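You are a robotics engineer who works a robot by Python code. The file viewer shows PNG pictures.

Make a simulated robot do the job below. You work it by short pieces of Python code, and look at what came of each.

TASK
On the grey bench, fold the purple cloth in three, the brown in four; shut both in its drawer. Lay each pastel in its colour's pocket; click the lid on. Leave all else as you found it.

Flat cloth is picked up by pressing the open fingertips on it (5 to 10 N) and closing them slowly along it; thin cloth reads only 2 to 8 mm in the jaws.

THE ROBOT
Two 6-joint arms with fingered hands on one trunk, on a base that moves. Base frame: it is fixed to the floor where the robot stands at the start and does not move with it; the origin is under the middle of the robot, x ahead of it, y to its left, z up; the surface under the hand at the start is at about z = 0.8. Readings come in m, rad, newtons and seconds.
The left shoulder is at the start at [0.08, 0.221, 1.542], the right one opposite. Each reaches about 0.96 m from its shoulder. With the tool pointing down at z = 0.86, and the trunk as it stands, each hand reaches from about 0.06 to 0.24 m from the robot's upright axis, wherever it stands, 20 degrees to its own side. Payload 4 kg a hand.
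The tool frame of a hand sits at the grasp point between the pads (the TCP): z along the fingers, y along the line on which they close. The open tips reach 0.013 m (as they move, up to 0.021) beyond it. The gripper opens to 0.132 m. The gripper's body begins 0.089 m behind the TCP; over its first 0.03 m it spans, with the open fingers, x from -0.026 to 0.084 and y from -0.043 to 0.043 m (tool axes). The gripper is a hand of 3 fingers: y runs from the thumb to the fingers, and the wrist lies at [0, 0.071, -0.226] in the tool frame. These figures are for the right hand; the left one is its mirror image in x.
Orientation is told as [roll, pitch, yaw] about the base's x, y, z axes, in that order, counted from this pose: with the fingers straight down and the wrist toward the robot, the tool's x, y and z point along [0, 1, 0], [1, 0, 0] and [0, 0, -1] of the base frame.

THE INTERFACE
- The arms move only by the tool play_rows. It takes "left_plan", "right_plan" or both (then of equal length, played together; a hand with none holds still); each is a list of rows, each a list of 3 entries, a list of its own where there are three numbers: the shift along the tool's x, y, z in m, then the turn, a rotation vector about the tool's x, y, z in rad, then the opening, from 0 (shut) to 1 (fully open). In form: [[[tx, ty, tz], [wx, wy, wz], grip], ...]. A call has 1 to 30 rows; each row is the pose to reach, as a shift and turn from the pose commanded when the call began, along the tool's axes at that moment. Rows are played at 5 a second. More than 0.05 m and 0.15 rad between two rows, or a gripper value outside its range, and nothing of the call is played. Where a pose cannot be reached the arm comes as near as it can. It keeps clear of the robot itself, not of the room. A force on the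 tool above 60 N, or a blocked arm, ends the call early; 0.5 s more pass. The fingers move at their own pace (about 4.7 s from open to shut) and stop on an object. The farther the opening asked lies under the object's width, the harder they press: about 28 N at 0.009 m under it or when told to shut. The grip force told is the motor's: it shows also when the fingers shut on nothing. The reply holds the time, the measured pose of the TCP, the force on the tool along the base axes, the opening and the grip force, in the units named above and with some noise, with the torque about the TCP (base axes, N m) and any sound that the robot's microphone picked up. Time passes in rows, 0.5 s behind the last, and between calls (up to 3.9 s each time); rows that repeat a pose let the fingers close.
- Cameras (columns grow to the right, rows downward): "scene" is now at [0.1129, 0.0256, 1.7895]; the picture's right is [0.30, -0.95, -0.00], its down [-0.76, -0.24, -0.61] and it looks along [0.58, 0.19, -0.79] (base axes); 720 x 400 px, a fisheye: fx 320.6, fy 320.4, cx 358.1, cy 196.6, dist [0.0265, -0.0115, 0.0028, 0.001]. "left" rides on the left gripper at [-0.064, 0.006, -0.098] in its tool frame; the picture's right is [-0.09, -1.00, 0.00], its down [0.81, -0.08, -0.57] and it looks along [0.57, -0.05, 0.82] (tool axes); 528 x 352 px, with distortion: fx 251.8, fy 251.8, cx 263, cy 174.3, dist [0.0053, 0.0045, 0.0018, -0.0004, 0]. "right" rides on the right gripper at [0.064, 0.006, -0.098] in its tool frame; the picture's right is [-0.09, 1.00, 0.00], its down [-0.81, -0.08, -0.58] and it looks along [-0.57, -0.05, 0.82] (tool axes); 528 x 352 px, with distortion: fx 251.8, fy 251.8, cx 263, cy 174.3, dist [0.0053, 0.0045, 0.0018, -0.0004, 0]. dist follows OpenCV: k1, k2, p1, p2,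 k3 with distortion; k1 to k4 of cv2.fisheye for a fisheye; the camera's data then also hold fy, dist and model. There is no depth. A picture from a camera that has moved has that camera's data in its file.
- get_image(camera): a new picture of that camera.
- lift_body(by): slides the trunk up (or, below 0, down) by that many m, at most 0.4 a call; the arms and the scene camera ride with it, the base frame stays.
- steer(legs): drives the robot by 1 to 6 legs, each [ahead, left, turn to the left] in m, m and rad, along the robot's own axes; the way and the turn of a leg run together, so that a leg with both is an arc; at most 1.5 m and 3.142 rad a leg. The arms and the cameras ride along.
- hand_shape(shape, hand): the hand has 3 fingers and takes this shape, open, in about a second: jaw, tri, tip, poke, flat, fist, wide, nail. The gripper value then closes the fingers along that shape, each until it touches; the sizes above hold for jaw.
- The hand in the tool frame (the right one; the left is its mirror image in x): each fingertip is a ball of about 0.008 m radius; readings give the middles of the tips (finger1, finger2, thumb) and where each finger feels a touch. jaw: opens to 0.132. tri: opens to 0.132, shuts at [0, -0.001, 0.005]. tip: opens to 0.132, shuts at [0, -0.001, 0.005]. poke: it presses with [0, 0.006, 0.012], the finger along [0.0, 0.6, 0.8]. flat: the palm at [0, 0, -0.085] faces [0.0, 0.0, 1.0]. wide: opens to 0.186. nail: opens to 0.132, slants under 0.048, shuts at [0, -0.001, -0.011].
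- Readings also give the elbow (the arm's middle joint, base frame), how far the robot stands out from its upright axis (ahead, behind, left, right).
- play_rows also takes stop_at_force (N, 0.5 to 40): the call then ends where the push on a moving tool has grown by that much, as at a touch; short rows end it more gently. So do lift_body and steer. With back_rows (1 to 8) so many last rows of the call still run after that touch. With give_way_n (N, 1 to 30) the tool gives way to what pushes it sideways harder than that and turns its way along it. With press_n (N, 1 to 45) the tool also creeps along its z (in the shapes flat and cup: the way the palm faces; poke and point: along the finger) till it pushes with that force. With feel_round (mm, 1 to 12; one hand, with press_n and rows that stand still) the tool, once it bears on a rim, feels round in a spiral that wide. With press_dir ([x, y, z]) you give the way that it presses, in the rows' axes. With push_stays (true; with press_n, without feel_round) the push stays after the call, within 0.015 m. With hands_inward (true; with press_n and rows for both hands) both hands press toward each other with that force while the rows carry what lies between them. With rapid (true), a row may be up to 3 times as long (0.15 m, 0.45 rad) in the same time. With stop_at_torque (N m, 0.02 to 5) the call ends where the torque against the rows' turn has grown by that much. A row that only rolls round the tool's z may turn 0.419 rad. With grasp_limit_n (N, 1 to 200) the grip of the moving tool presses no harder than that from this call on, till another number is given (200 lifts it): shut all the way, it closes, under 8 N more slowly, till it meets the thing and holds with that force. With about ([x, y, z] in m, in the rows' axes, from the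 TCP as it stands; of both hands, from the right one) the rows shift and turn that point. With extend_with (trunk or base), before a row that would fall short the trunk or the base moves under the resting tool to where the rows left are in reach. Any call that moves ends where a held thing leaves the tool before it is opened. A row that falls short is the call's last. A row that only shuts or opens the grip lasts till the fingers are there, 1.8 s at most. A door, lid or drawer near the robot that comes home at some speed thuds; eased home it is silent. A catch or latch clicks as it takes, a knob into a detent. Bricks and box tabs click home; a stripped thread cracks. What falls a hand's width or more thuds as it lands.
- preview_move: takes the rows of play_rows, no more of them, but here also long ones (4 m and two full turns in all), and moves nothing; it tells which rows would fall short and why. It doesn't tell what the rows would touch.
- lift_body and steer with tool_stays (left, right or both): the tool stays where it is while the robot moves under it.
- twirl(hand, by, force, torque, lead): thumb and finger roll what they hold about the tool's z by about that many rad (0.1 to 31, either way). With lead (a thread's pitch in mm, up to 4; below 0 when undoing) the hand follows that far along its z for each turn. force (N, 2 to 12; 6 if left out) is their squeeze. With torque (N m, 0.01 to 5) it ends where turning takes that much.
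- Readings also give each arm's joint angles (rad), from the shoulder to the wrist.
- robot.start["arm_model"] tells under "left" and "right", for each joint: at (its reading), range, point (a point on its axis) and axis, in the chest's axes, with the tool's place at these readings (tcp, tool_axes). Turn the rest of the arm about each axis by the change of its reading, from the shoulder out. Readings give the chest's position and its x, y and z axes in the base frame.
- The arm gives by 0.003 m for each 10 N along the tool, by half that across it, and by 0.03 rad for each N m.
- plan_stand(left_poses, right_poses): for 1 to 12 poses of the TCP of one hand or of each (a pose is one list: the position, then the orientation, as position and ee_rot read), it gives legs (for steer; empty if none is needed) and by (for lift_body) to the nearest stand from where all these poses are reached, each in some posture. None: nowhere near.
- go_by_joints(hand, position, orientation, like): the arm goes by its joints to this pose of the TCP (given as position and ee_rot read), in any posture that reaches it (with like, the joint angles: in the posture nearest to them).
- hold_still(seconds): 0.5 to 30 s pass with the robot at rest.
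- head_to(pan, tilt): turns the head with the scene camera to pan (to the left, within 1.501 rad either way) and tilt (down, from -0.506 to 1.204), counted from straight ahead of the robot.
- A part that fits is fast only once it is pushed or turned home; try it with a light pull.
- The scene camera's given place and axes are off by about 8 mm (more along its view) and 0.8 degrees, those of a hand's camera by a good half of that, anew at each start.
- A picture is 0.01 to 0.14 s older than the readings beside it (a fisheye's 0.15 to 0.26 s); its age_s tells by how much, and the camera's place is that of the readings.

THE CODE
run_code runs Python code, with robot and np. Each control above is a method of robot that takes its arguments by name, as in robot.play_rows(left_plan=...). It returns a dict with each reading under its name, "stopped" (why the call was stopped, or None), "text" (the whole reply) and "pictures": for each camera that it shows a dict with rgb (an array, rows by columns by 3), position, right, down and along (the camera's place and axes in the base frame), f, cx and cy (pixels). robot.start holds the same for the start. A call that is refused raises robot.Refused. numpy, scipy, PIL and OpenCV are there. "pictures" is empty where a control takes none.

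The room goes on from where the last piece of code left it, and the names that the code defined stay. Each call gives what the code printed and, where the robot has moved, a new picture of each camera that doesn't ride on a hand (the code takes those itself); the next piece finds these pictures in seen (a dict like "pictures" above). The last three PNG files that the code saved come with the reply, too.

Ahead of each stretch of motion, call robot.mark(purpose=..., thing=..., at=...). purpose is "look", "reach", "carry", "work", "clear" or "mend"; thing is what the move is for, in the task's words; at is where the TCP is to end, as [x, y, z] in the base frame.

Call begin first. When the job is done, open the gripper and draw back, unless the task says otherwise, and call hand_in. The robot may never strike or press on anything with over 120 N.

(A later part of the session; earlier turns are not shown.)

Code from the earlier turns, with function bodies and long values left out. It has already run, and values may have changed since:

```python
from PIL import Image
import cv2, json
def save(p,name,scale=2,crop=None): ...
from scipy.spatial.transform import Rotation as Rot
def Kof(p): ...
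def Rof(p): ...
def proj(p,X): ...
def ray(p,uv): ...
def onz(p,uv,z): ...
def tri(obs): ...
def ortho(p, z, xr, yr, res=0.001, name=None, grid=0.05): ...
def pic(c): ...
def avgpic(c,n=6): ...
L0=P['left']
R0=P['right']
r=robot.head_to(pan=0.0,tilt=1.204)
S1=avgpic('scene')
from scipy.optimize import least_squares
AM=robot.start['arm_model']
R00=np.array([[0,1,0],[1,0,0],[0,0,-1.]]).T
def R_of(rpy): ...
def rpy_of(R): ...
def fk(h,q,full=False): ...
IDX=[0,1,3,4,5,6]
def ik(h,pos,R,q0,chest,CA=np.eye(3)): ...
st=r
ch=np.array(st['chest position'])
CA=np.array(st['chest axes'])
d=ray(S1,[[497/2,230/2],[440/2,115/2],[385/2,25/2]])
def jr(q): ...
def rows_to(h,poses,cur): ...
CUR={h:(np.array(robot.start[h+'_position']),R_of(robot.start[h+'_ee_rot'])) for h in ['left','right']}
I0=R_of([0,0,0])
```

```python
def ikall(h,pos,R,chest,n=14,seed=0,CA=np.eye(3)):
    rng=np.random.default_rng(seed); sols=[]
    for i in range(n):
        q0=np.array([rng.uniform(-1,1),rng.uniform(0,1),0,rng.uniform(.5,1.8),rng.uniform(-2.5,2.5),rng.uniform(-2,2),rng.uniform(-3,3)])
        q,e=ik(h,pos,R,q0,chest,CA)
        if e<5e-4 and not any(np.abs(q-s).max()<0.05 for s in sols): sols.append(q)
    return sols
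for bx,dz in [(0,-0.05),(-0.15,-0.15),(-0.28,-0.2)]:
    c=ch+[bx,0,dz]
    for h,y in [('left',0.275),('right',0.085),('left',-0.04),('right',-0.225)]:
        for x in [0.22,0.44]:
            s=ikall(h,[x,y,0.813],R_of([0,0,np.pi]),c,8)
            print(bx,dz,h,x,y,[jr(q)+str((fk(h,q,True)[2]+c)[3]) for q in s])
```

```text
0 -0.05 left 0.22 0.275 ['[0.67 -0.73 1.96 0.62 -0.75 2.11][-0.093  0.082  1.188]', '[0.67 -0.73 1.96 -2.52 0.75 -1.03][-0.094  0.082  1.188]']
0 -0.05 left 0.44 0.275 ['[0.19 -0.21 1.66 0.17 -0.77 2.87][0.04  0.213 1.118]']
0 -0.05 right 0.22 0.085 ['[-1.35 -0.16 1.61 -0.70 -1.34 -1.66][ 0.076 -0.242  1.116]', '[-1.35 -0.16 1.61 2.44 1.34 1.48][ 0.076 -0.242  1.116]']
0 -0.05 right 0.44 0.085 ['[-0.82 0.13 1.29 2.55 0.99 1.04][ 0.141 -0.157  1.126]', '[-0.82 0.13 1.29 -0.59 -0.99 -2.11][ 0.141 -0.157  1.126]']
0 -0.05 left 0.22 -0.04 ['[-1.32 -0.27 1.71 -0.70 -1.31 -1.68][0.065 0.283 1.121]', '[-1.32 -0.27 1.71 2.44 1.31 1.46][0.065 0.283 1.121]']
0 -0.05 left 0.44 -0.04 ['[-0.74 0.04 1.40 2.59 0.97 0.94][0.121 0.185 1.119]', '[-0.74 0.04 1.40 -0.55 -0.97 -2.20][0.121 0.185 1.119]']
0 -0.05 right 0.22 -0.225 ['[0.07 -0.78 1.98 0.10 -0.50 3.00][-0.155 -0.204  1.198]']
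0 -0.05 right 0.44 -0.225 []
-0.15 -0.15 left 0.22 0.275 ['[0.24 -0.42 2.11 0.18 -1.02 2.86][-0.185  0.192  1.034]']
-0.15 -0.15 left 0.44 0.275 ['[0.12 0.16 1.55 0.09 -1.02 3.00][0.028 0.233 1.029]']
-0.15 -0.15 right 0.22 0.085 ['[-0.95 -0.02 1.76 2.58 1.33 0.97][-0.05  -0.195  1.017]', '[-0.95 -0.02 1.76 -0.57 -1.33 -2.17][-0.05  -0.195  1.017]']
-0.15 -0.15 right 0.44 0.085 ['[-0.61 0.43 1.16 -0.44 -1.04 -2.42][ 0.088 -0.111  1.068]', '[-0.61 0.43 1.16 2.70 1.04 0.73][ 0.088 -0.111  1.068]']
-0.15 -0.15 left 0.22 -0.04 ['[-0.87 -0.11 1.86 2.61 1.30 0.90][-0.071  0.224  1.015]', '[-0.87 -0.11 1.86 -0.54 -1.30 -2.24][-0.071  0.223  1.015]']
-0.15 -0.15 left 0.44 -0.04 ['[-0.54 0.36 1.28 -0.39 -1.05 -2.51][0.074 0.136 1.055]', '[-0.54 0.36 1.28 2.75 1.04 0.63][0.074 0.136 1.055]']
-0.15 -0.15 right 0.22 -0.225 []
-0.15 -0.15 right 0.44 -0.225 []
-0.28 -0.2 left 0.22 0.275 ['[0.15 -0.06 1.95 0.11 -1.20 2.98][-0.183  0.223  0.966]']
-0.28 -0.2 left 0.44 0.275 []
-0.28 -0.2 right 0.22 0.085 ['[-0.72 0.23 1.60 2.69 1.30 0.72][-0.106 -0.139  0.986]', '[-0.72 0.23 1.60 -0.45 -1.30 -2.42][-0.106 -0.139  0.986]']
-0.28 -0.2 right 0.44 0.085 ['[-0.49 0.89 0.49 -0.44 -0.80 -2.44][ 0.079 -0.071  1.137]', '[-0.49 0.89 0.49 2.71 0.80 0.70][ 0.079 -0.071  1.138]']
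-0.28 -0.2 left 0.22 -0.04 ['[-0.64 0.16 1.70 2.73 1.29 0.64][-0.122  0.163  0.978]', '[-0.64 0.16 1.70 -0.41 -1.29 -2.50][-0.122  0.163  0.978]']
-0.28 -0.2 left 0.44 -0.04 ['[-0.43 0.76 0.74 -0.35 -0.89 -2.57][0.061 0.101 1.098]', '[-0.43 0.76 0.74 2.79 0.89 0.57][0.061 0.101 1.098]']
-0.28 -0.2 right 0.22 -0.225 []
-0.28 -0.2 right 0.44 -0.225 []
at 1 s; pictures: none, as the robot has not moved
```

```python
from scipy.interpolate import PchipInterpolator
from scipy.spatial.transform import Slerp
HS=['left','right']
GR={'left':1.0,'right':1.0}
def D(r=0,p=0,y=0): return R_of(np.radians([r,p,y]))
def Ry(yaw,pitch=0,roll=0): return Rot.from_euler('xy',np.radians([roll,pitch])).as_matrix()@R_of([0,0,np.radians(yaw)])
def dense(h,wps,m=400):
    P_=[CUR[h][0]]+[np.array(w[0],float) for w in wps]; Rs=[CUR[h][1]]+[w[1] for w in wps]; G=[GR[h]]+[w[2] for w in wps]
    rs=Rot.from_matrix(np.array(Rs))
    seg=[max(np.linalg.norm(P_[i+1]-P_[i]),0.33*(rs[i+1]*rs[i].inv()).magnitude(),1e-4) for i in range(len(wps))]
    return P_,rs,G,np.array(seg)
def plan(W,v=0.035,n=None,ease=True):
    # W: {hand: waypoints}; hands with equal number of waypoints are kept in step
    dd={h:dense(h,w) for h,w in W.items()}
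    same=len({len(w) for w in W.values()})==1
    segs={h:(np.max([dd[k][3] for k in W],0) if same else dd[h][3]) for h in W}
    L=max(s.sum() for s in segs.values())
    N=n or max(2,int(np.ceil(L/v*(1.25 if ease else 1))))
    while True:
        t=np.arange(1,N+1)/N
        if ease:
            a=0.2; vv=1/(1-a)
            u=np.where(t<a,vv*t*t/(2*a),np.where(t>1-a,1-vv*(1-t)**2/(2*a),vv*(t-a/2)))
        else: u=t
        out={};ok=True
        for h in W:
            P_,rs,G,_=dd[h]; s=np.r_[0,np.cumsum(segs[h])];s/=s[-1]
            u=np.clip(u,0,1)
            pp=PchipInterpolator(s,np.array(P_))(u); RR=Slerp(s,rs)(u); gg=np.interp(u,s,G)
            out[h]=[(pp[i],RR[i].as_matrix(),gg[i]) for i in range(N)]
            pa=np.vstack([P_[0],pp]); ra=Rot.concatenate([rs[0],RR])
            if np.linalg.norm(np.diff(pa,axis=0),axis=1).max()>0.048 or (ra[1:]*ra[:-1].inv()).magnitude().max()>0.14: ok=False
        if ok: return out
        N+=1
def mkrows(poses):
    k={}
    for h,ps in poses.items():
        rows=rows_to(h,ps,CUR[h]); prev=np.zeros(3)
        for r_ in rows:
            w=np.array(r_[1]); a=np.linalg.norm(w)
            if a>1e-6:
                w2=w*(a-2*np.pi)/a
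                if np.linalg.norm(w2-prev)<np.linalg.norm(w-prev): w=w2
            r_[1]=list(map(float,w)); prev=w
        k[h+'_plan']=rows
    return k
def show(r,hs=HS):
    print('t',r['t'],'stopped',r['stopped'],'trunk',r['trunk travel left (down, up)'])
    for h in hs:
        print(' ',h,np.round(r[h+'_position'],4).tolist(),np.degrees(r[h+'_ee_rot']).round(1),'F',r[h+'_contact_force'],'w',r[h+'_gripper_width'],'gf',r[h+'_finger_force'],'q',jr(r[h+'_joint angles']))
    for l in r['text'].split('\n'):
        key=l.split(':')[0]
        if not any(key.endswith(k) for k in ['_position','_ee_rot','_contact_force','_torque','_gripper_width','_finger_force','_shape','_fingertips','angles','_elbow','up)','heading','stands out','chest position','chest axes','tilt']) and key!='t': print('  >',l)
def sync(r,hs=HS,rot=False):
    for h in hs: CUR[h]=(np.array(r[h+'_position']),R_of(r[h+'_ee_rot']) if rot else CUR[h][1])
def clearance(poses):
    c=np.array(st['chest position']);CA=np.array(st['chest axes'])
    for h,ps in poses.items():
        q=np.array(st[h+'_joint angles']);my=-9;mx=-9;me=0;j5=0;j6=0
        for p,R,g in ps:
            q,e=ik(h,p,R,q,c,CA); pts=fk(h,q,True)[2]@CA+c
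            my=max(my,pts[3][1]+0.065,pts[5][1]+0.055); mx=max(mx,pts[5][0]+0.055); me=max(me,e); j5=max(j5,abs(q[5])); j6=max(j6,abs(q[6]))
            cam=p+R@np.array([-0.07 if h=='left' else 0.07,0.006,-0.1]); my=max(my,cam[1]+0.02); mx=max(mx,cam[0]+0.02)
        print(' clear',h,'maxy %.3f maxx %.3f ikerr %.4f |j5| %.2f |j6| %.2f'%(my,mx,me,j5,j6),jr(q))
def prev(poses):
    clearance(poses)
    n=len(list(poses.values())[0])
    if n>30:
        ii=np.unique(np.linspace(0,n-1,30).round().astype(int)); poses={h:[ps[i] for i in ii] for h,ps in poses.items()}
    t=robot.preview_move(**mkrows(poses))['text']
    t='\n'.join(l for l in t.split('\n') if 'fingertips at' not in l); print(n,'rows:',t); return 'short' not in t
def play(poses,quiet=False,**kw):
    global st
    n=len(list(poses.values())[0])
    for i in range(0,n,30):
        part={h:ps[i:i+30] for h,ps in poses.items()}
        r=robot.play_rows(**mkrows(part),**kw); st=r
        for h,ps in part.items():
            GR[h]=ps[-1][2]
            if r['stopped'] or 'press_n' in kw or 'give_way_n' in kw or np.linalg.norm(np.array(r[h+'_position'])-ps[-1][0])>0.006:
                Rm=R_of(r[h+'_ee_rot']); off=Rot.from_matrix(Rm@ps[-1][1].T).magnitude()
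                CUR[h]=(np.array(r[h+'_position']),ps[-1][1] if off<0.03 else Rm)
            else: CUR[h]=(np.array(ps[-1][0]),ps[-1][1])
        if r['stopped']: break
    if not quiet: show(r,list(poses))
    return r
o=ortho(S1,0.802,(0.15,0.5),(-0.32,0.38),0.001)
hsv=cv2.cvtColor(o,cv2.COLOR_RGB2HSV)
pm=(hsv[...,0]>120)&(hsv[...,0]<150)&(hsv[...,1]>80); bm=(hsv[...,0]<22)&(hsv[...,1]>80)
for y in [0.33,0.31,0.25,0.19,0.13,0.07,0.05]:
    i=np.where(pm[:,int((0.38-y)*1000)])[0]; print('purple y',y,0.5-i.max()/1000,0.5-i.min()/1000)
for x in [0.21,0.25,0.33,0.4,0.45]:
    i=np.where(pm[int((0.5-x)*1000)])[0]; print('purple x',x,0.38-i.max()/1000,0.38-i.min()/1000)
W={'left':[([0.49,0.275,0.852],Ry(0,-6),0.8),([0.44,0.31,0.842],Ry(0,-1),0.25)],
   'right':[([0.51,-0.01,0.89],Ry(0,-8),0.6),([0.437,0.07,0.842],Ry(0,0),0.25)]}
pl=plan(W,n=20); prev(pl)
for dz in [0,-0.01,-0.02,-0.03]:
  for h,y in [('left',0.31),('right',0.07)]:
    q,e=ik(h,[0.438,y,0.818],Ry(0),st[h+'_joint angles'],ch+[0,0,dz],np.array(st['chest axes'])); print(dz,h,e.round(4),jr(q))
```

```text
purple y 0.33 0.196 0.298
purple y 0.31 0.2 0.429
purple y 0.25 0.20600000000000002 0.458
purple y 0.19 0.20400000000000001 0.462
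purple y 0.13 0.20600000000000002 0.457
purple y 0.07 0.198 0.455
purple y 0.05 0.197 0.456
purple x 0.21 0.045999999999999985 0.339
purple x 0.25 0.043999999999999984 0.335
purple x 0.33 0.03699999999999998 0.301
purple x 0.4 0.03999999999999998 0.306
purple x 0.45 0.04099999999999998 0.303
 clear left maxy 0.365 maxx 0.625 ikerr 0.0013 |j5| 2.01 |j6| 0.22 [0.21 0.20 1.15 -0.14 -2.01 -0.22]
 clear right maxy 0.160 maxx 0.694 ikerr 0.0001 |j5| 2.01 |j6| 0.56 [-0.60 0.51 0.67 0.38 -1.77 0.56]
20 rows: every row is in reach
0 left 0.0 [0.21 0.24 1.02 -0.14 -1.94 -0.21]
0 right 0.0 [-0.60 0.63 0.37 0.37 -1.60 0.49]
-0.01 left 0.0 [0.21 0.22 1.07 -0.14 -1.97 -0.21]
-0.01 right 0.0 [-0.60 0.56 0.53 0.37 -1.69 0.53]
-0.02 left 0.0007 [0.21 0.21 1.12 -0.15 -2.01 -0.22]
-0.02 right 0.0 [-0.60 0.52 0.63 0.38 -1.75 0.55]
-0.03 left 0.0083 [0.21 0.19 1.16 -0.15 -2.01 -0.23]
-0.03 right 0.0 [-0.60 0.50 0.71 0.38 -1.80 0.57]
at 1 s; pictures: scene
```

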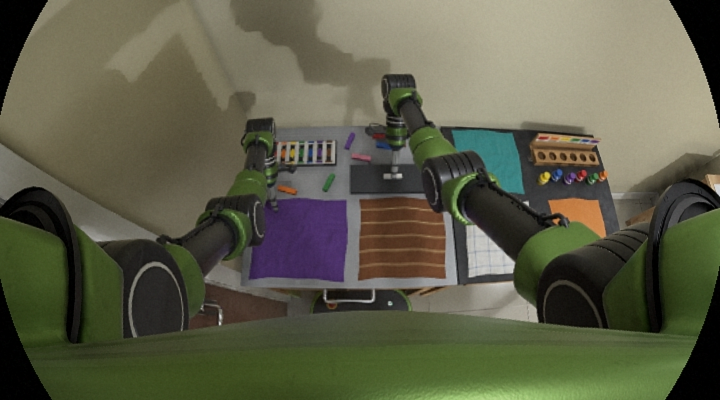

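```python
robot.mark(purpose='reach',thing='purple cloth',at=[0.44,0.31,0.842])
r=play(pl)
print(r['left_fingertips'],r['right_fingertips'])
L1=pic('left');R1=pic('right')
save(L1,'l.png',2);save(R1,'r.png',2)
a=ortho(L1,0.802,(0.33,0.55),(0.2,0.42),0.0004,'a.png',0.02);b=ortho(R1,0.802,(0.33,0.55),(-0.08,0.14),0.0004,'b.png',0.02)
Image.fromarray(np.hstack([np.array(Image.open('a.png')),np.array(Image.open('b.png'))])).save('o.png')
save(L1,'l.png',2);save(R1,'r.png',2);Image.open('o.png').save('o.png')
```

```text
t 6.5 stopped None trunk [-0.795, 0.045]
  left [0.4401, 0.3109, 0.8402] [ 0.1 -1.3 -0.1] F [0.0, -0.6, -0.6] w 0.032 gf 0.2 q [0.21 0.19 1.16 -0.14 -2.01 -0.22]
  right [0.4355, 0.0697, 0.8433] [-0.1 -0.4  0. ] F [0.6, -0.5, -0.3] w 0.0328 gf 0.2 q [-0.60 0.47 0.74 0.38 -1.80 0.58]
  > left joints allow a turn about the tool's z of: [2.793, 0.0]
  > right joints allow a turn about the tool's z of: [2.269, -3.665]
[[-0.0118, 0.0244, 0.0047], [0.0117, 0.0253, 0.0049], [-0.0001, -0.0256, 0.0044]] [[0.0123, 0.0243, 0.0043], [-0.0123, 0.0237, 0.0052], [-0.0005, -0.0252, 0.0046]]
at 6 s; pictures: scene, l.png, r.png, o.png
```

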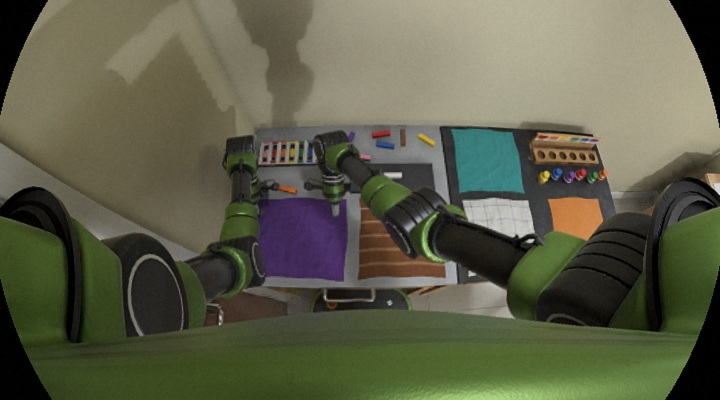

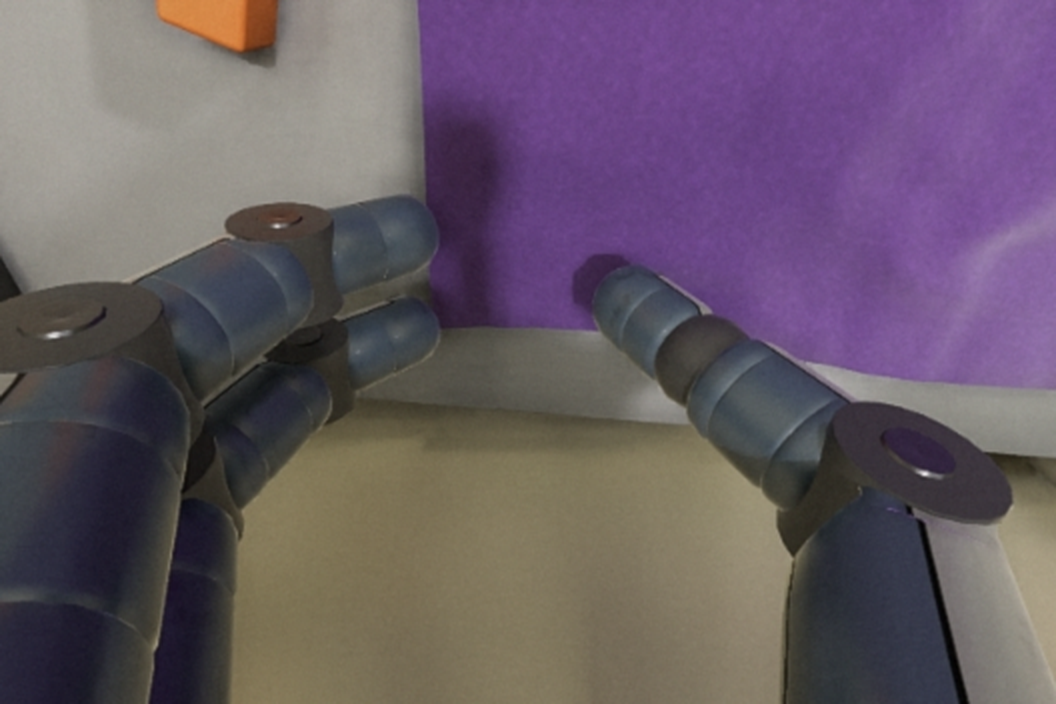

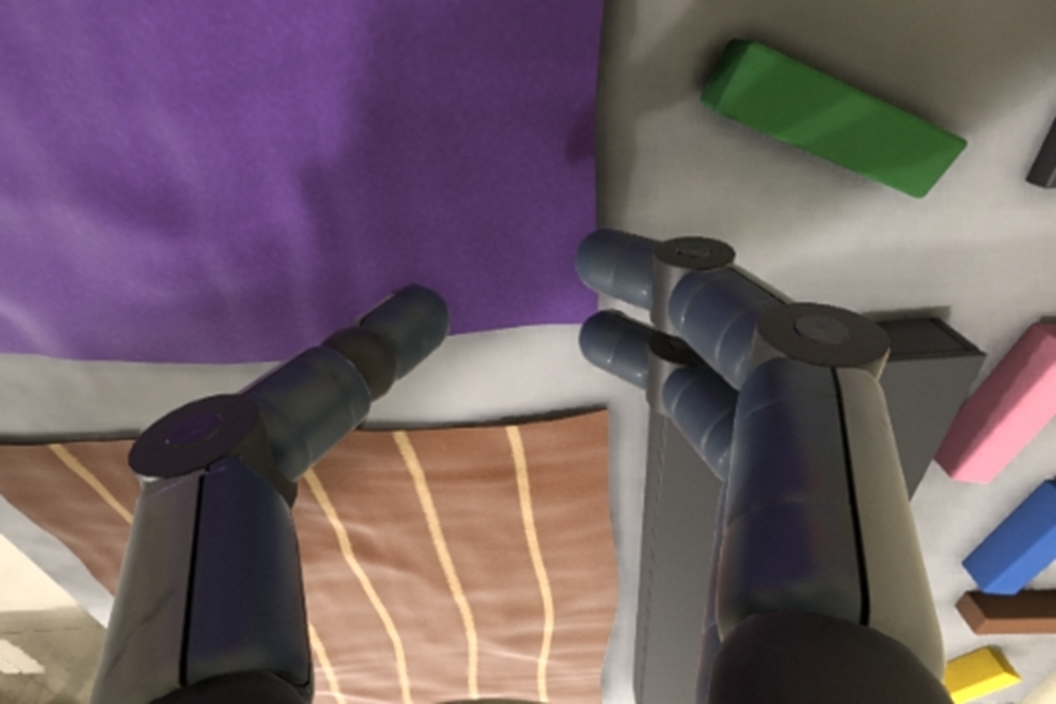

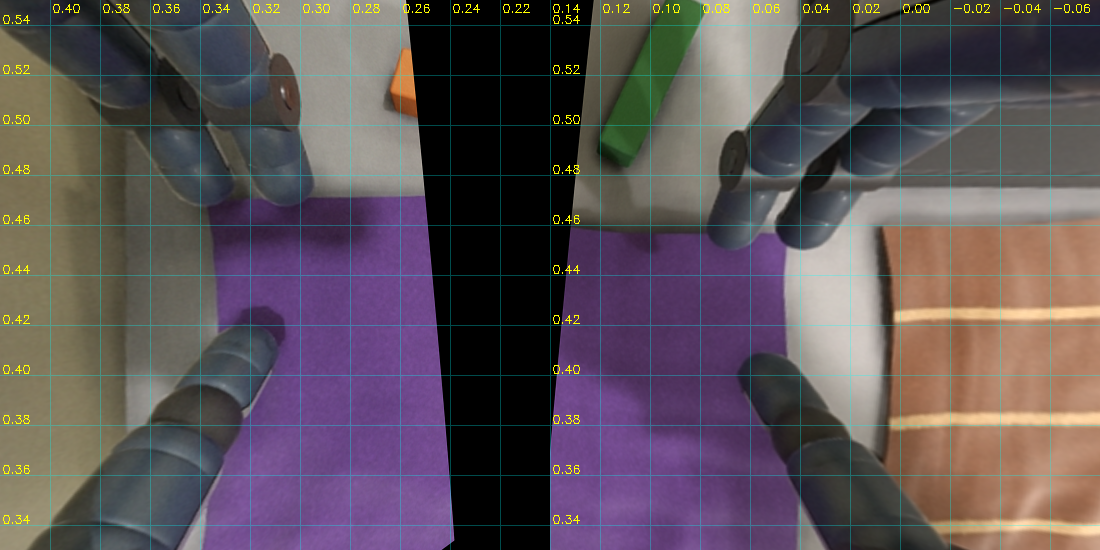

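```python
def tipsW(r,h): return np.array(r[h+'_position'])+np.array(r[h+'_fingertips'])@R_of(r[h+'_ee_rot']).T
def circ(p,X,rad=0.008):
    d=X-p['position'];L=np.linalg.norm(d);d/=L
    a=np.cross(d,[0.3,0.2,1]);a/=np.linalg.norm(a);b=np.cross(d,a)
    t=np.linspace(0,2*np.pi,40)
    return proj(p,X+rad*(np.outer(np.cos(t),a)+np.outer(np.sin(t),b)))
def overlay(p,r,h,s=3):
    im=cv2.resize(p['rgb'],None,fx=s,fy=s,interpolation=cv2.INTER_CUBIC)
    for X in tipsW(r,h):
        c=(circ(p,X)+0.5)*s-0.5; cv2.polylines(im,[c.round().astype(np.int32)],True,(255,255,0),1)
    return im
ST1=r
ims=[overlay(L0,robot.start,'left'),overlay(L1,ST1,'left'),overlay(R0,robot.start,'right'),overlay(R1,ST1,'right')]
Image.fromarray(np.vstack([i[200:600] for i in ims[:2]])).save('l.png')
Image.fromarray(np.vstack([i[250:650] for i in ims[2:]])).save('r.png')
print(tri([(L0,(229,137)),(L1,(138,23))]))
print(tri([(L0,(305,232.5)),(L1,(217,164))]))
print(L1['position'],L1['along'],L1['age_s'])
```

```text
(array([0.515, 0.268, 0.792]), [array([ 8.9, -7.7]), array([-10.2,   8.7])])
(array([0.467, 0.33 , 0.812]), [array([-0.6,  0.9]), array([ 0.7, -1. ])])
[0.444 0.247 0.938] [-0.031  0.574 -0.819] 0.018
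at 6 s; pictures: l.png, r.png
```

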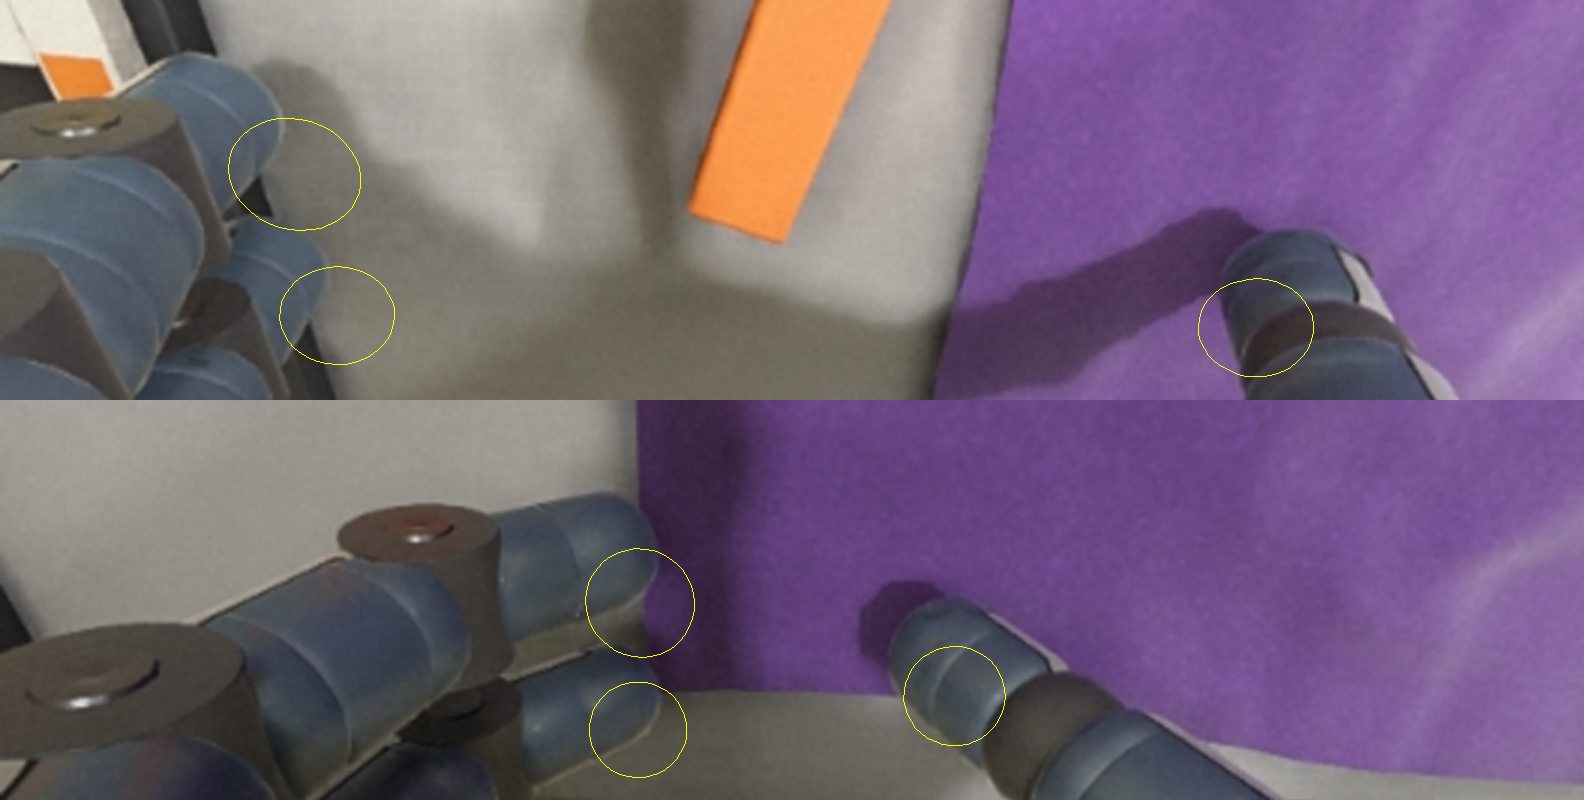

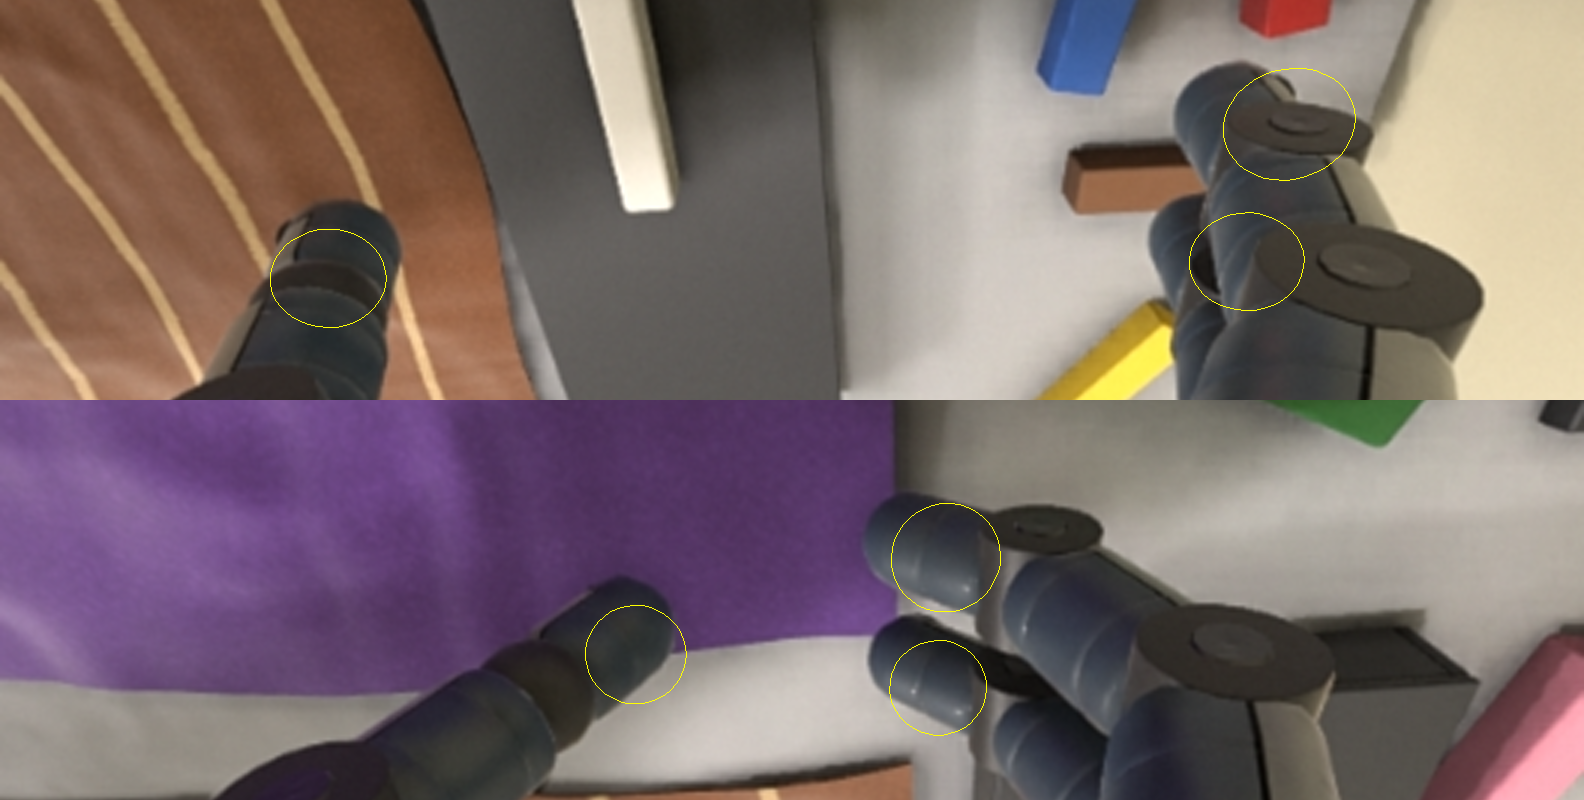

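```python
CAL={'left':np.zeros(6),'right':np.zeros(6),'scene':np.zeros(6)}
def cal(p,c,x=None):
    x=CAL[c] if x is None else x
    if p.get('cal'): p=p['raw']
    Rm=Rof(p); q=dict(p); q['raw']=p; q['cal']=True
    q['position']=p['position']+Rm.T@x[:3]
    Rn=Rot.from_rotvec(x[3:]).as_matrix().T@Rm
    q['right'],q['down'],q['along']=Rn
    return q
def nomtips(h,w):
    s=1 if h=='right' else -1
    return np.array([[0.012*s,w/2+0.008,0.005],[-0.012*s,w/2+0.008,0.005],[0,-w/2-0.009,0.004]])
def toolcam(p,r,h):
    Rt=R_of(r[h+'_ee_rot']); q=dict(p); q['position']=Rt.T@(p['position']-np.array(r[h+'_position']))
    for k in ['right','down','along']: q[k]=Rt.T@p[k]
    return q
TC={'left':toolcam(L0,robot.start,'left'),'right':toolcam(R0,robot.start,'right')}
EXT={'left':[(0.1318,[(1,283,253),(1,327,415),(-1,1222,429)]),(0.0325,[(1,657,293),(1,660,448),(-1,890,397)])],
     'right':[(0.1318,[(-1,1175,312),(-1,1149,446),(1,401,450)]),(0.0325,[(-1,864,342),(-1,868,465),(1,674,426)])]}
def tipres(h,x):
    p=cal(TC[h],h,x); res=[]
    for w,ex in EXT[h]:
        for X,(s,u,v) in zip(nomtips(h,w),ex):
            c=(circ(p,X)+0.5)*3-0.5
            res+=[((c[:,0].max() if s>0 else c[:,0].min())-u)/3,(c[:,1].min()-v)/3]
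    return np.array(res)
for h in HS:
    s=least_squares(lambda x:np.r_[tipres(h,x)/1.0,x[:3]/0.006,x[3:]/0.008],np.zeros(6)); CAL[h]=s.x
    print(h,s.x[:3]*1000,np.degrees(s.x[3:]),tipres(h,s.x).round(1))
print(tri([(cal(L0,'left'),(305,232.5)),(cal(L1,'left'),(217,164))]))
print(tri([(cal(L0,'left'),(229,137)),(cal(L1,'left'),(120,25))]))
print('brown corner',onz(cal(R0,'right'),[[186,234.5]],0.802))
a=ortho(cal(L1,'left'),0.802,(0.33,0.55),(0.2,0.42),0.0004,'a.png',0.02);b=ortho(cal(R1,'right'),0.802,(0.33,0.55),(-0.08,0.14),0.0004,'b.png',0.02)
Image.fromarray(np.hstack([np.array(Image.open('a.png')),np.array(Image.open('b.png'))])).save('o.png')
S2=avgpic('scene'); save(S2,'s.png',5,(230,110,480,310)); Image.open('o.png').save('o.png')
```

```text
left [ 3.759  4.885 12.96 ] [-0.17  -0.216  0.279] [-0.3 -0.6  0.8  2.  -1.   0.1  0.2 -2.4  0.  -0.6  0.5  1.8]
right [ 3.086  4.304 -8.868] [-0.144 -0.046 -0.659] [-0.1 -0.1 -0.5  0.  -0.2  0.3  0.4 -1.6  0.4  0.3  0.   1.3]
(array([0.463, 0.342, 0.805]), [array([-0.5,  0.7]), array([ 0.5, -0.7])])
(array([0.513, 0.278, 0.792]), [array([ 4.2, -4.4]), array([-4.8,  5.1])])
brown corner [[ 0.458 -0.275  0.802]]
at 6 s; pictures: b.png, s.png, o.png
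```

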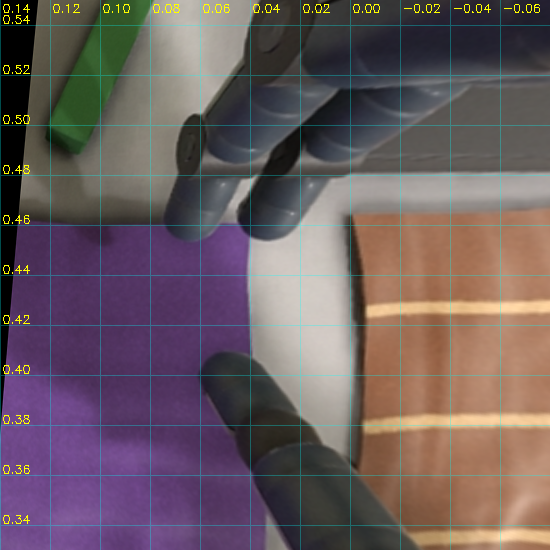

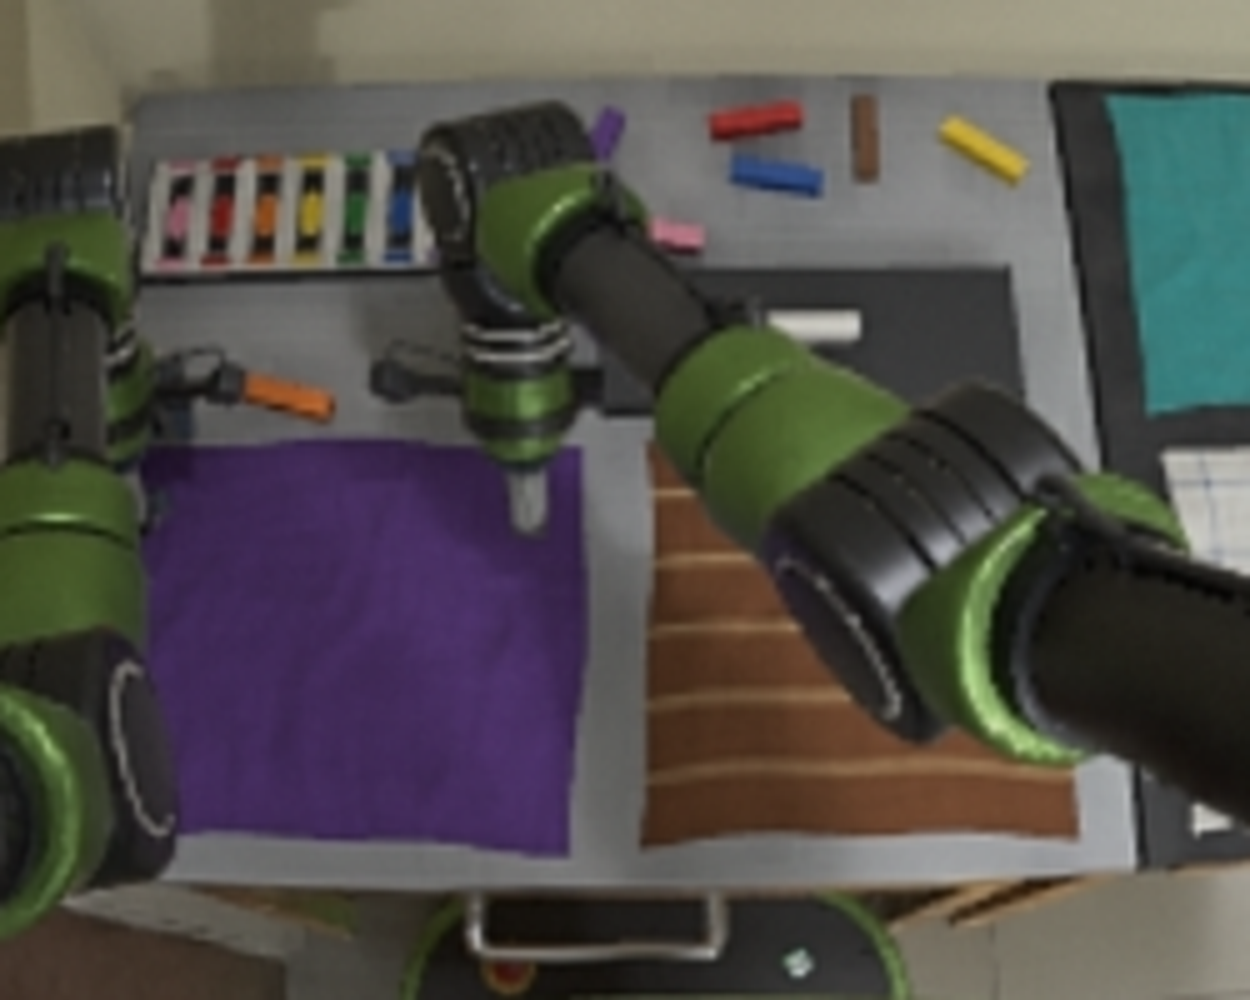

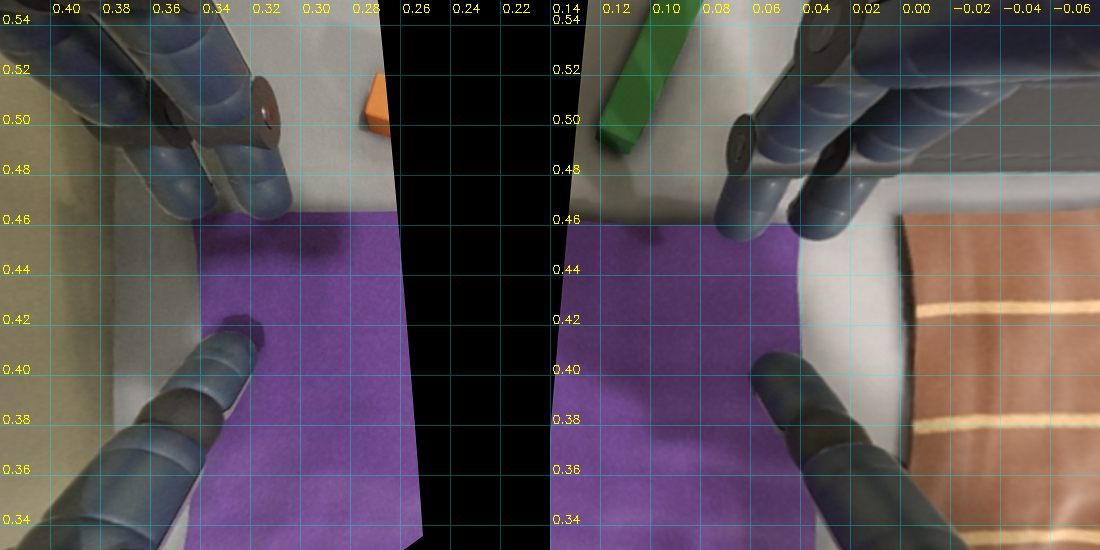

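```python
def hpic(h): return cal(pic(h),h)
def both(name='h.png',s=1.5):
    a,b=hpic('left'),hpic('right')
    im=np.hstack([a['rgb'],b['rgb']]); Image.fromarray(cv2.resize(im,None,fx=s,fy=s,interpolation=cv2.INTER_CUBIC)).save(name); return a,b
def hold(hs,gs): return {h:[(CUR[h][0],CUR[h][1],g) for g in gs] for h in hs}
robot.mark(purpose='reach',thing='purple cloth',at=[0.435,0.31,0.815])
r=play(plan({'left':[([0.435,0.311,0.823],Ry(0),0.25)],'right':[([0.432,0.071,0.823],Ry(0),0.25)]},n=3))
robot.mark(purpose='work',thing='purple cloth',at=[0.435,0.31,0.815])
r=play(hold(HS,[0.25]*6+list(np.linspace(0.25,0,9)[1:])+[0,0]),press_n=7)
print(r['text'])
a,b=both()
```

```text
t 8.3 stopped None trunk [-0.795, 0.045]
  left [0.4346, 0.3111, 0.8242] [-0.1  0.  -0.1] F [0.0, -0.4, -0.1] w 0.032 gf 0.0 q [0.21 0.21 1.08 -0.14 -1.97 -0.22]
  right [0.4304, 0.0704, 0.8244] [-0.1 -0.4  0. ] F [-0.1, -0.3, 0.0] w 0.0328 gf 0.1 q [-0.61 0.51 0.62 0.38 -1.71 0.55]
  > left joints allow a turn about the tool's z of: [2.793, -3.316]
  > right joints allow a turn about the tool's z of: [2.269, -3.665]
t 10.7 stopped stopped in row 7 (left hand): the held thing left the tool; the commanded pose is now the measured one trunk [-0.794, 0.046]
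  left [0.4358, 0.3108, 0.815] [-0.1 -0.2 -0.1] F [-0.9, -0.8, 6.0] w 0.0292 gf 0.1 q [0.21 0.23 1.02 -0.14 -1.93 -0.21]
  right [0.4309, 0.0713, 0.8148] [-0.1 -0.1  0. ] F [-0.7, -1.0, 9.4] w 0.0288 gf 0.0 q [-0.61 0.58 0.44 0.37 -1.62 0.51]
  > left_mean force: [0.25, -0.39, 1.88]
  > right_mean force: [0.14, -0.82, 2.48]
  > right_touch: [-, -, [0.0004, -0.0256, 0.0148]]
  > left joints allow a turn about the tool's z of: [2.793, -3.316]
  > right joints allow a turn about the tool's z of: [2.269, -0.175]
  > stopped in row 7 (left hand): the held thing left the tool; the commanded pose is now the measured one
t: 10.7
left_position: [0.4358, 0.3108, 0.815]
left_ee_rot: [-0.002, -0.004, -0.002]
left_contact_force: [-0.9, -0.8, 6.0]
left_mean force: [0.25, -0.39, 1.88]
left_torque: [0.12, 0.0, -0.02]
left_gripper_width: 0.0292
left_finger_force: 0.1
left_shape: jaw
left_fingertips: [[-0.0123, 0.0225, 0.0055], [0.0119, 0.0228, 0.0046], [-0.0004, -0.0231, 0.0044]]
left_joint angles: [0.208, 0.227, 0.0, 1.023, -0.141, -1.93, -0.211]
left_elbow: [0.199, 0.246, 1.185]
right_position: [0.4309, 0.0713, 0.8148]
right_ee_rot: [-0.002, -0.002, 0.0]
right_contact_force: [-0.7, -1.0, 9.4]
right_mean force: [0.14, -0.82, 2.48]
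right_torque: [0.15, 0.0, -0.03]
right_gripper_width: 0.0288
right_finger_force: 0.0
right_shape: jaw
right_fingertips: [[0.0122, 0.0228, 0.0059], [-0.0123, 0.0233, 0.0052], [0.0, -0.0242, 0.0038]]
right_touch: [-, -, [0.0004, -0.0256, 0.0148]]
right_joint angles: [-0.607, 0.585, 0.0, 0.442, 0.374, -1.625, 0.511]
right_elbow: [0.276, -0.085, 1.251]
left joints allow a turn about the tool's z of: [2.793, -3.316]
right joints allow a turn about the tool's z of: [2.269, -0.175]
trunk travel left (down, up): [-0.794, 0.046]
robot x, y, heading: [-0.0022, 0.0004, -0.005]
stands out: [0.57, 0.29, 0.36, 0.32]
chest position: [0.0014, 0.0011, 1.5421]
chest axes: [[1.0, 0.0001, -0.0009], [-0.0001, 1.0, -0.0007], [0.0009, 0.0007, 1.0]]
head pan, tilt: [0.002, 1.199]
stopped in row 7 (left hand): the held thing left the tool; the commanded pose is now the measured one
at 11 s; pictures: scene, h.png
```

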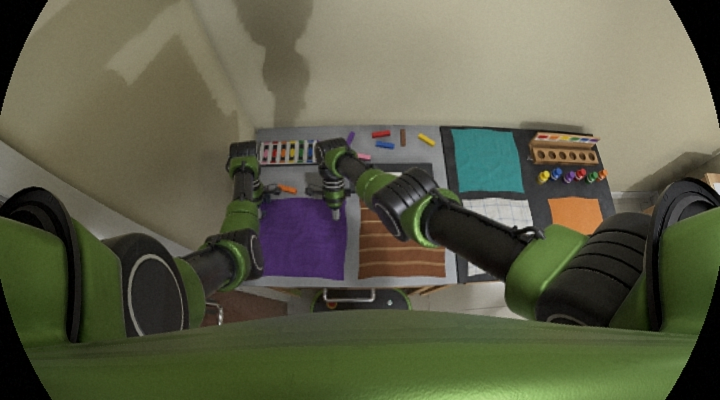

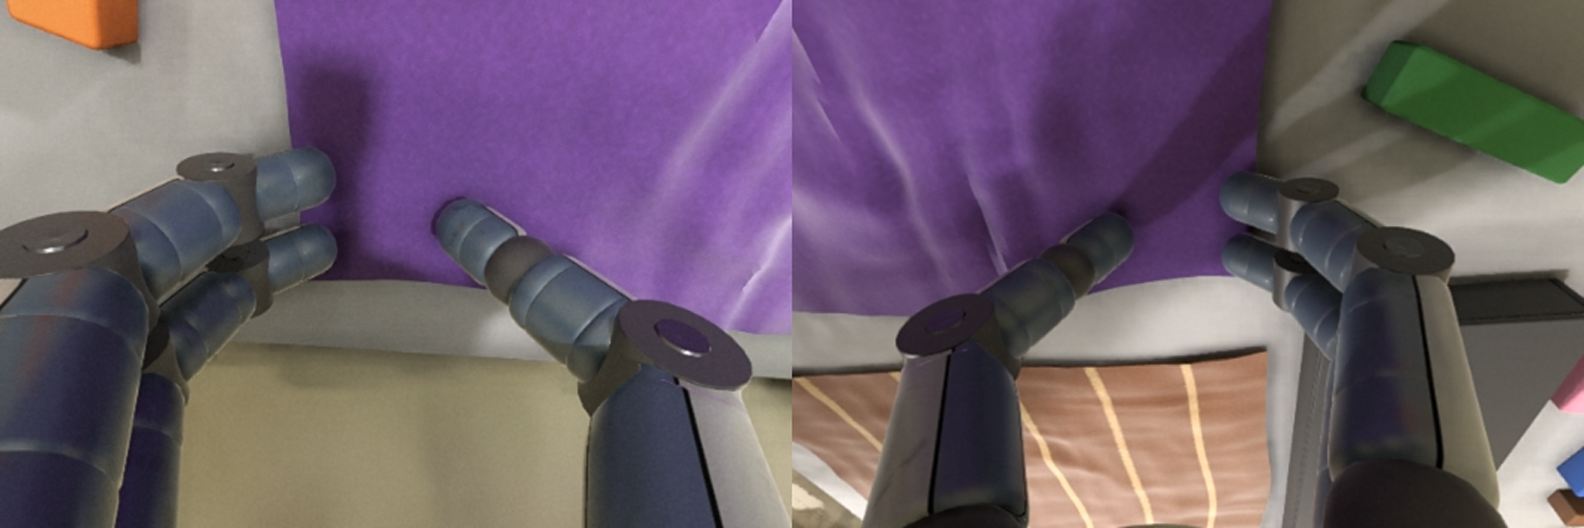

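```python
r=play(hold(HS,list(np.linspace(0.22,0,9)[1:])+[0,0]),press_n=7)
print(r['left_fingertips'],r['right_fingertips'])
a,b=both()
```

```text
t 12.7 stopped stopped in row 4 (left hand): the held thing left the tool; the commanded pose is now the measured one trunk [-0.794, 0.046]
  left [0.4364, 0.3104, 0.8147] [-0.1 -0.1 -0.1] F [-1.2, -0.4, 7.9] w 0.014 gf 0.0 q [0.21 0.23 1.02 -0.14 -1.93 -0.21]
  right [0.4314, 0.0704, 0.8121] [-0.1  0.1  0. ] F [0.4, -0.8, 2.3] w 0.0086 gf 9.0 q [-0.61 0.60 0.40 0.37 -1.60 0.50]
  > left_mean force: [0.96, -0.27, 5.92]
  > right_mean force: [0.61, -0.34, 4.52]
  > left joints allow a turn about the tool's z of: [2.793, -3.316]
  > right joints allow a turn about the tool's z of: [2.269, -0.175]
  > stopped in row 4 (left hand): the held thing left the tool; the commanded pose is now the measured one
[[-0.0113, 0.0143, 0.0046], [0.0119, 0.0135, 0.0055], [0.0005, -0.0141, 0.0037]] [[0.0113, 0.008, 0.0029], [-0.0114, 0.0072, 0.0026], [-0.0006, -0.0057, 0.0014]]
at 13 s; pictures: scene, h.png
```

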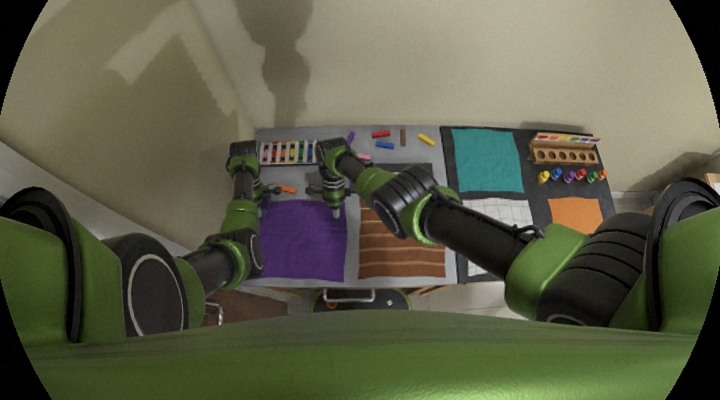

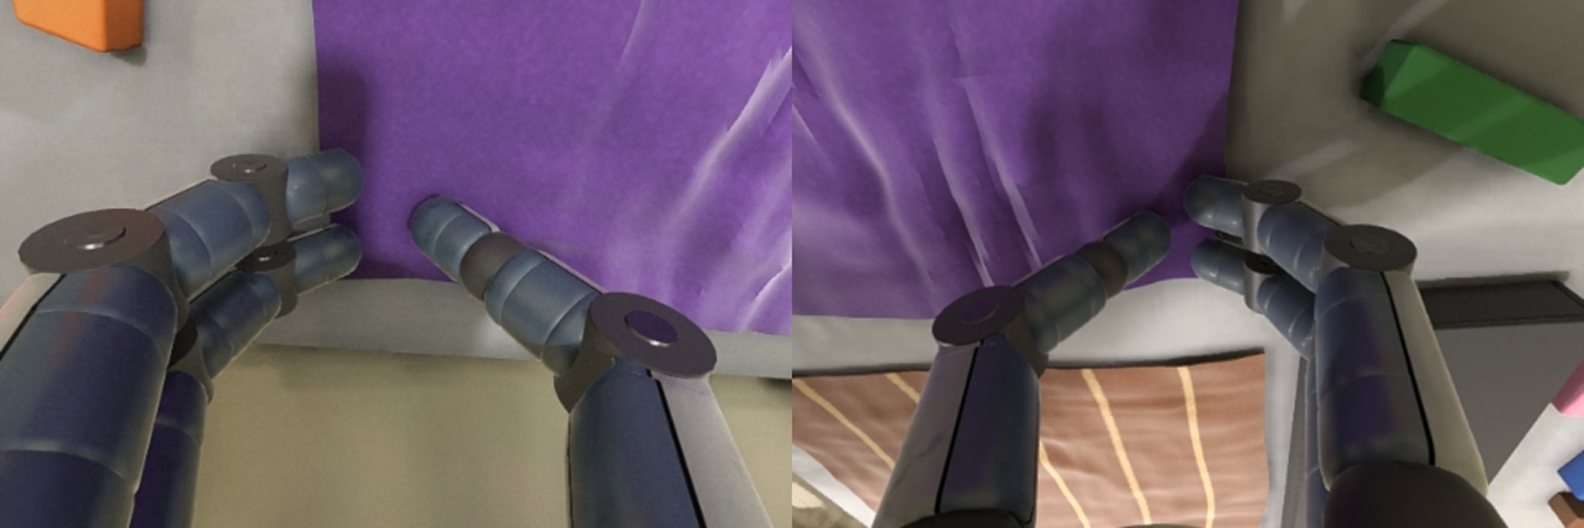

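```python
rr=robot.get_image(camera='right'); print(rr.keys()); print(rr['text'])
a=avgpic('left',4);b=avgpic('right',4)
save(a,'l.png',6,(170,70,370,220));save(b,'r.png',6,(150,80,350,230))
S3=avgpic('scene'); ortho(S3,0.802,(0.1,0.55),(-0.32,0.4),0.0006,'o.png')
```

```text
dict_keys(['stopped', 'text', 'taken', 'pictures'])
taken
at 13 s; pictures: l.png, r.png, o.png
```

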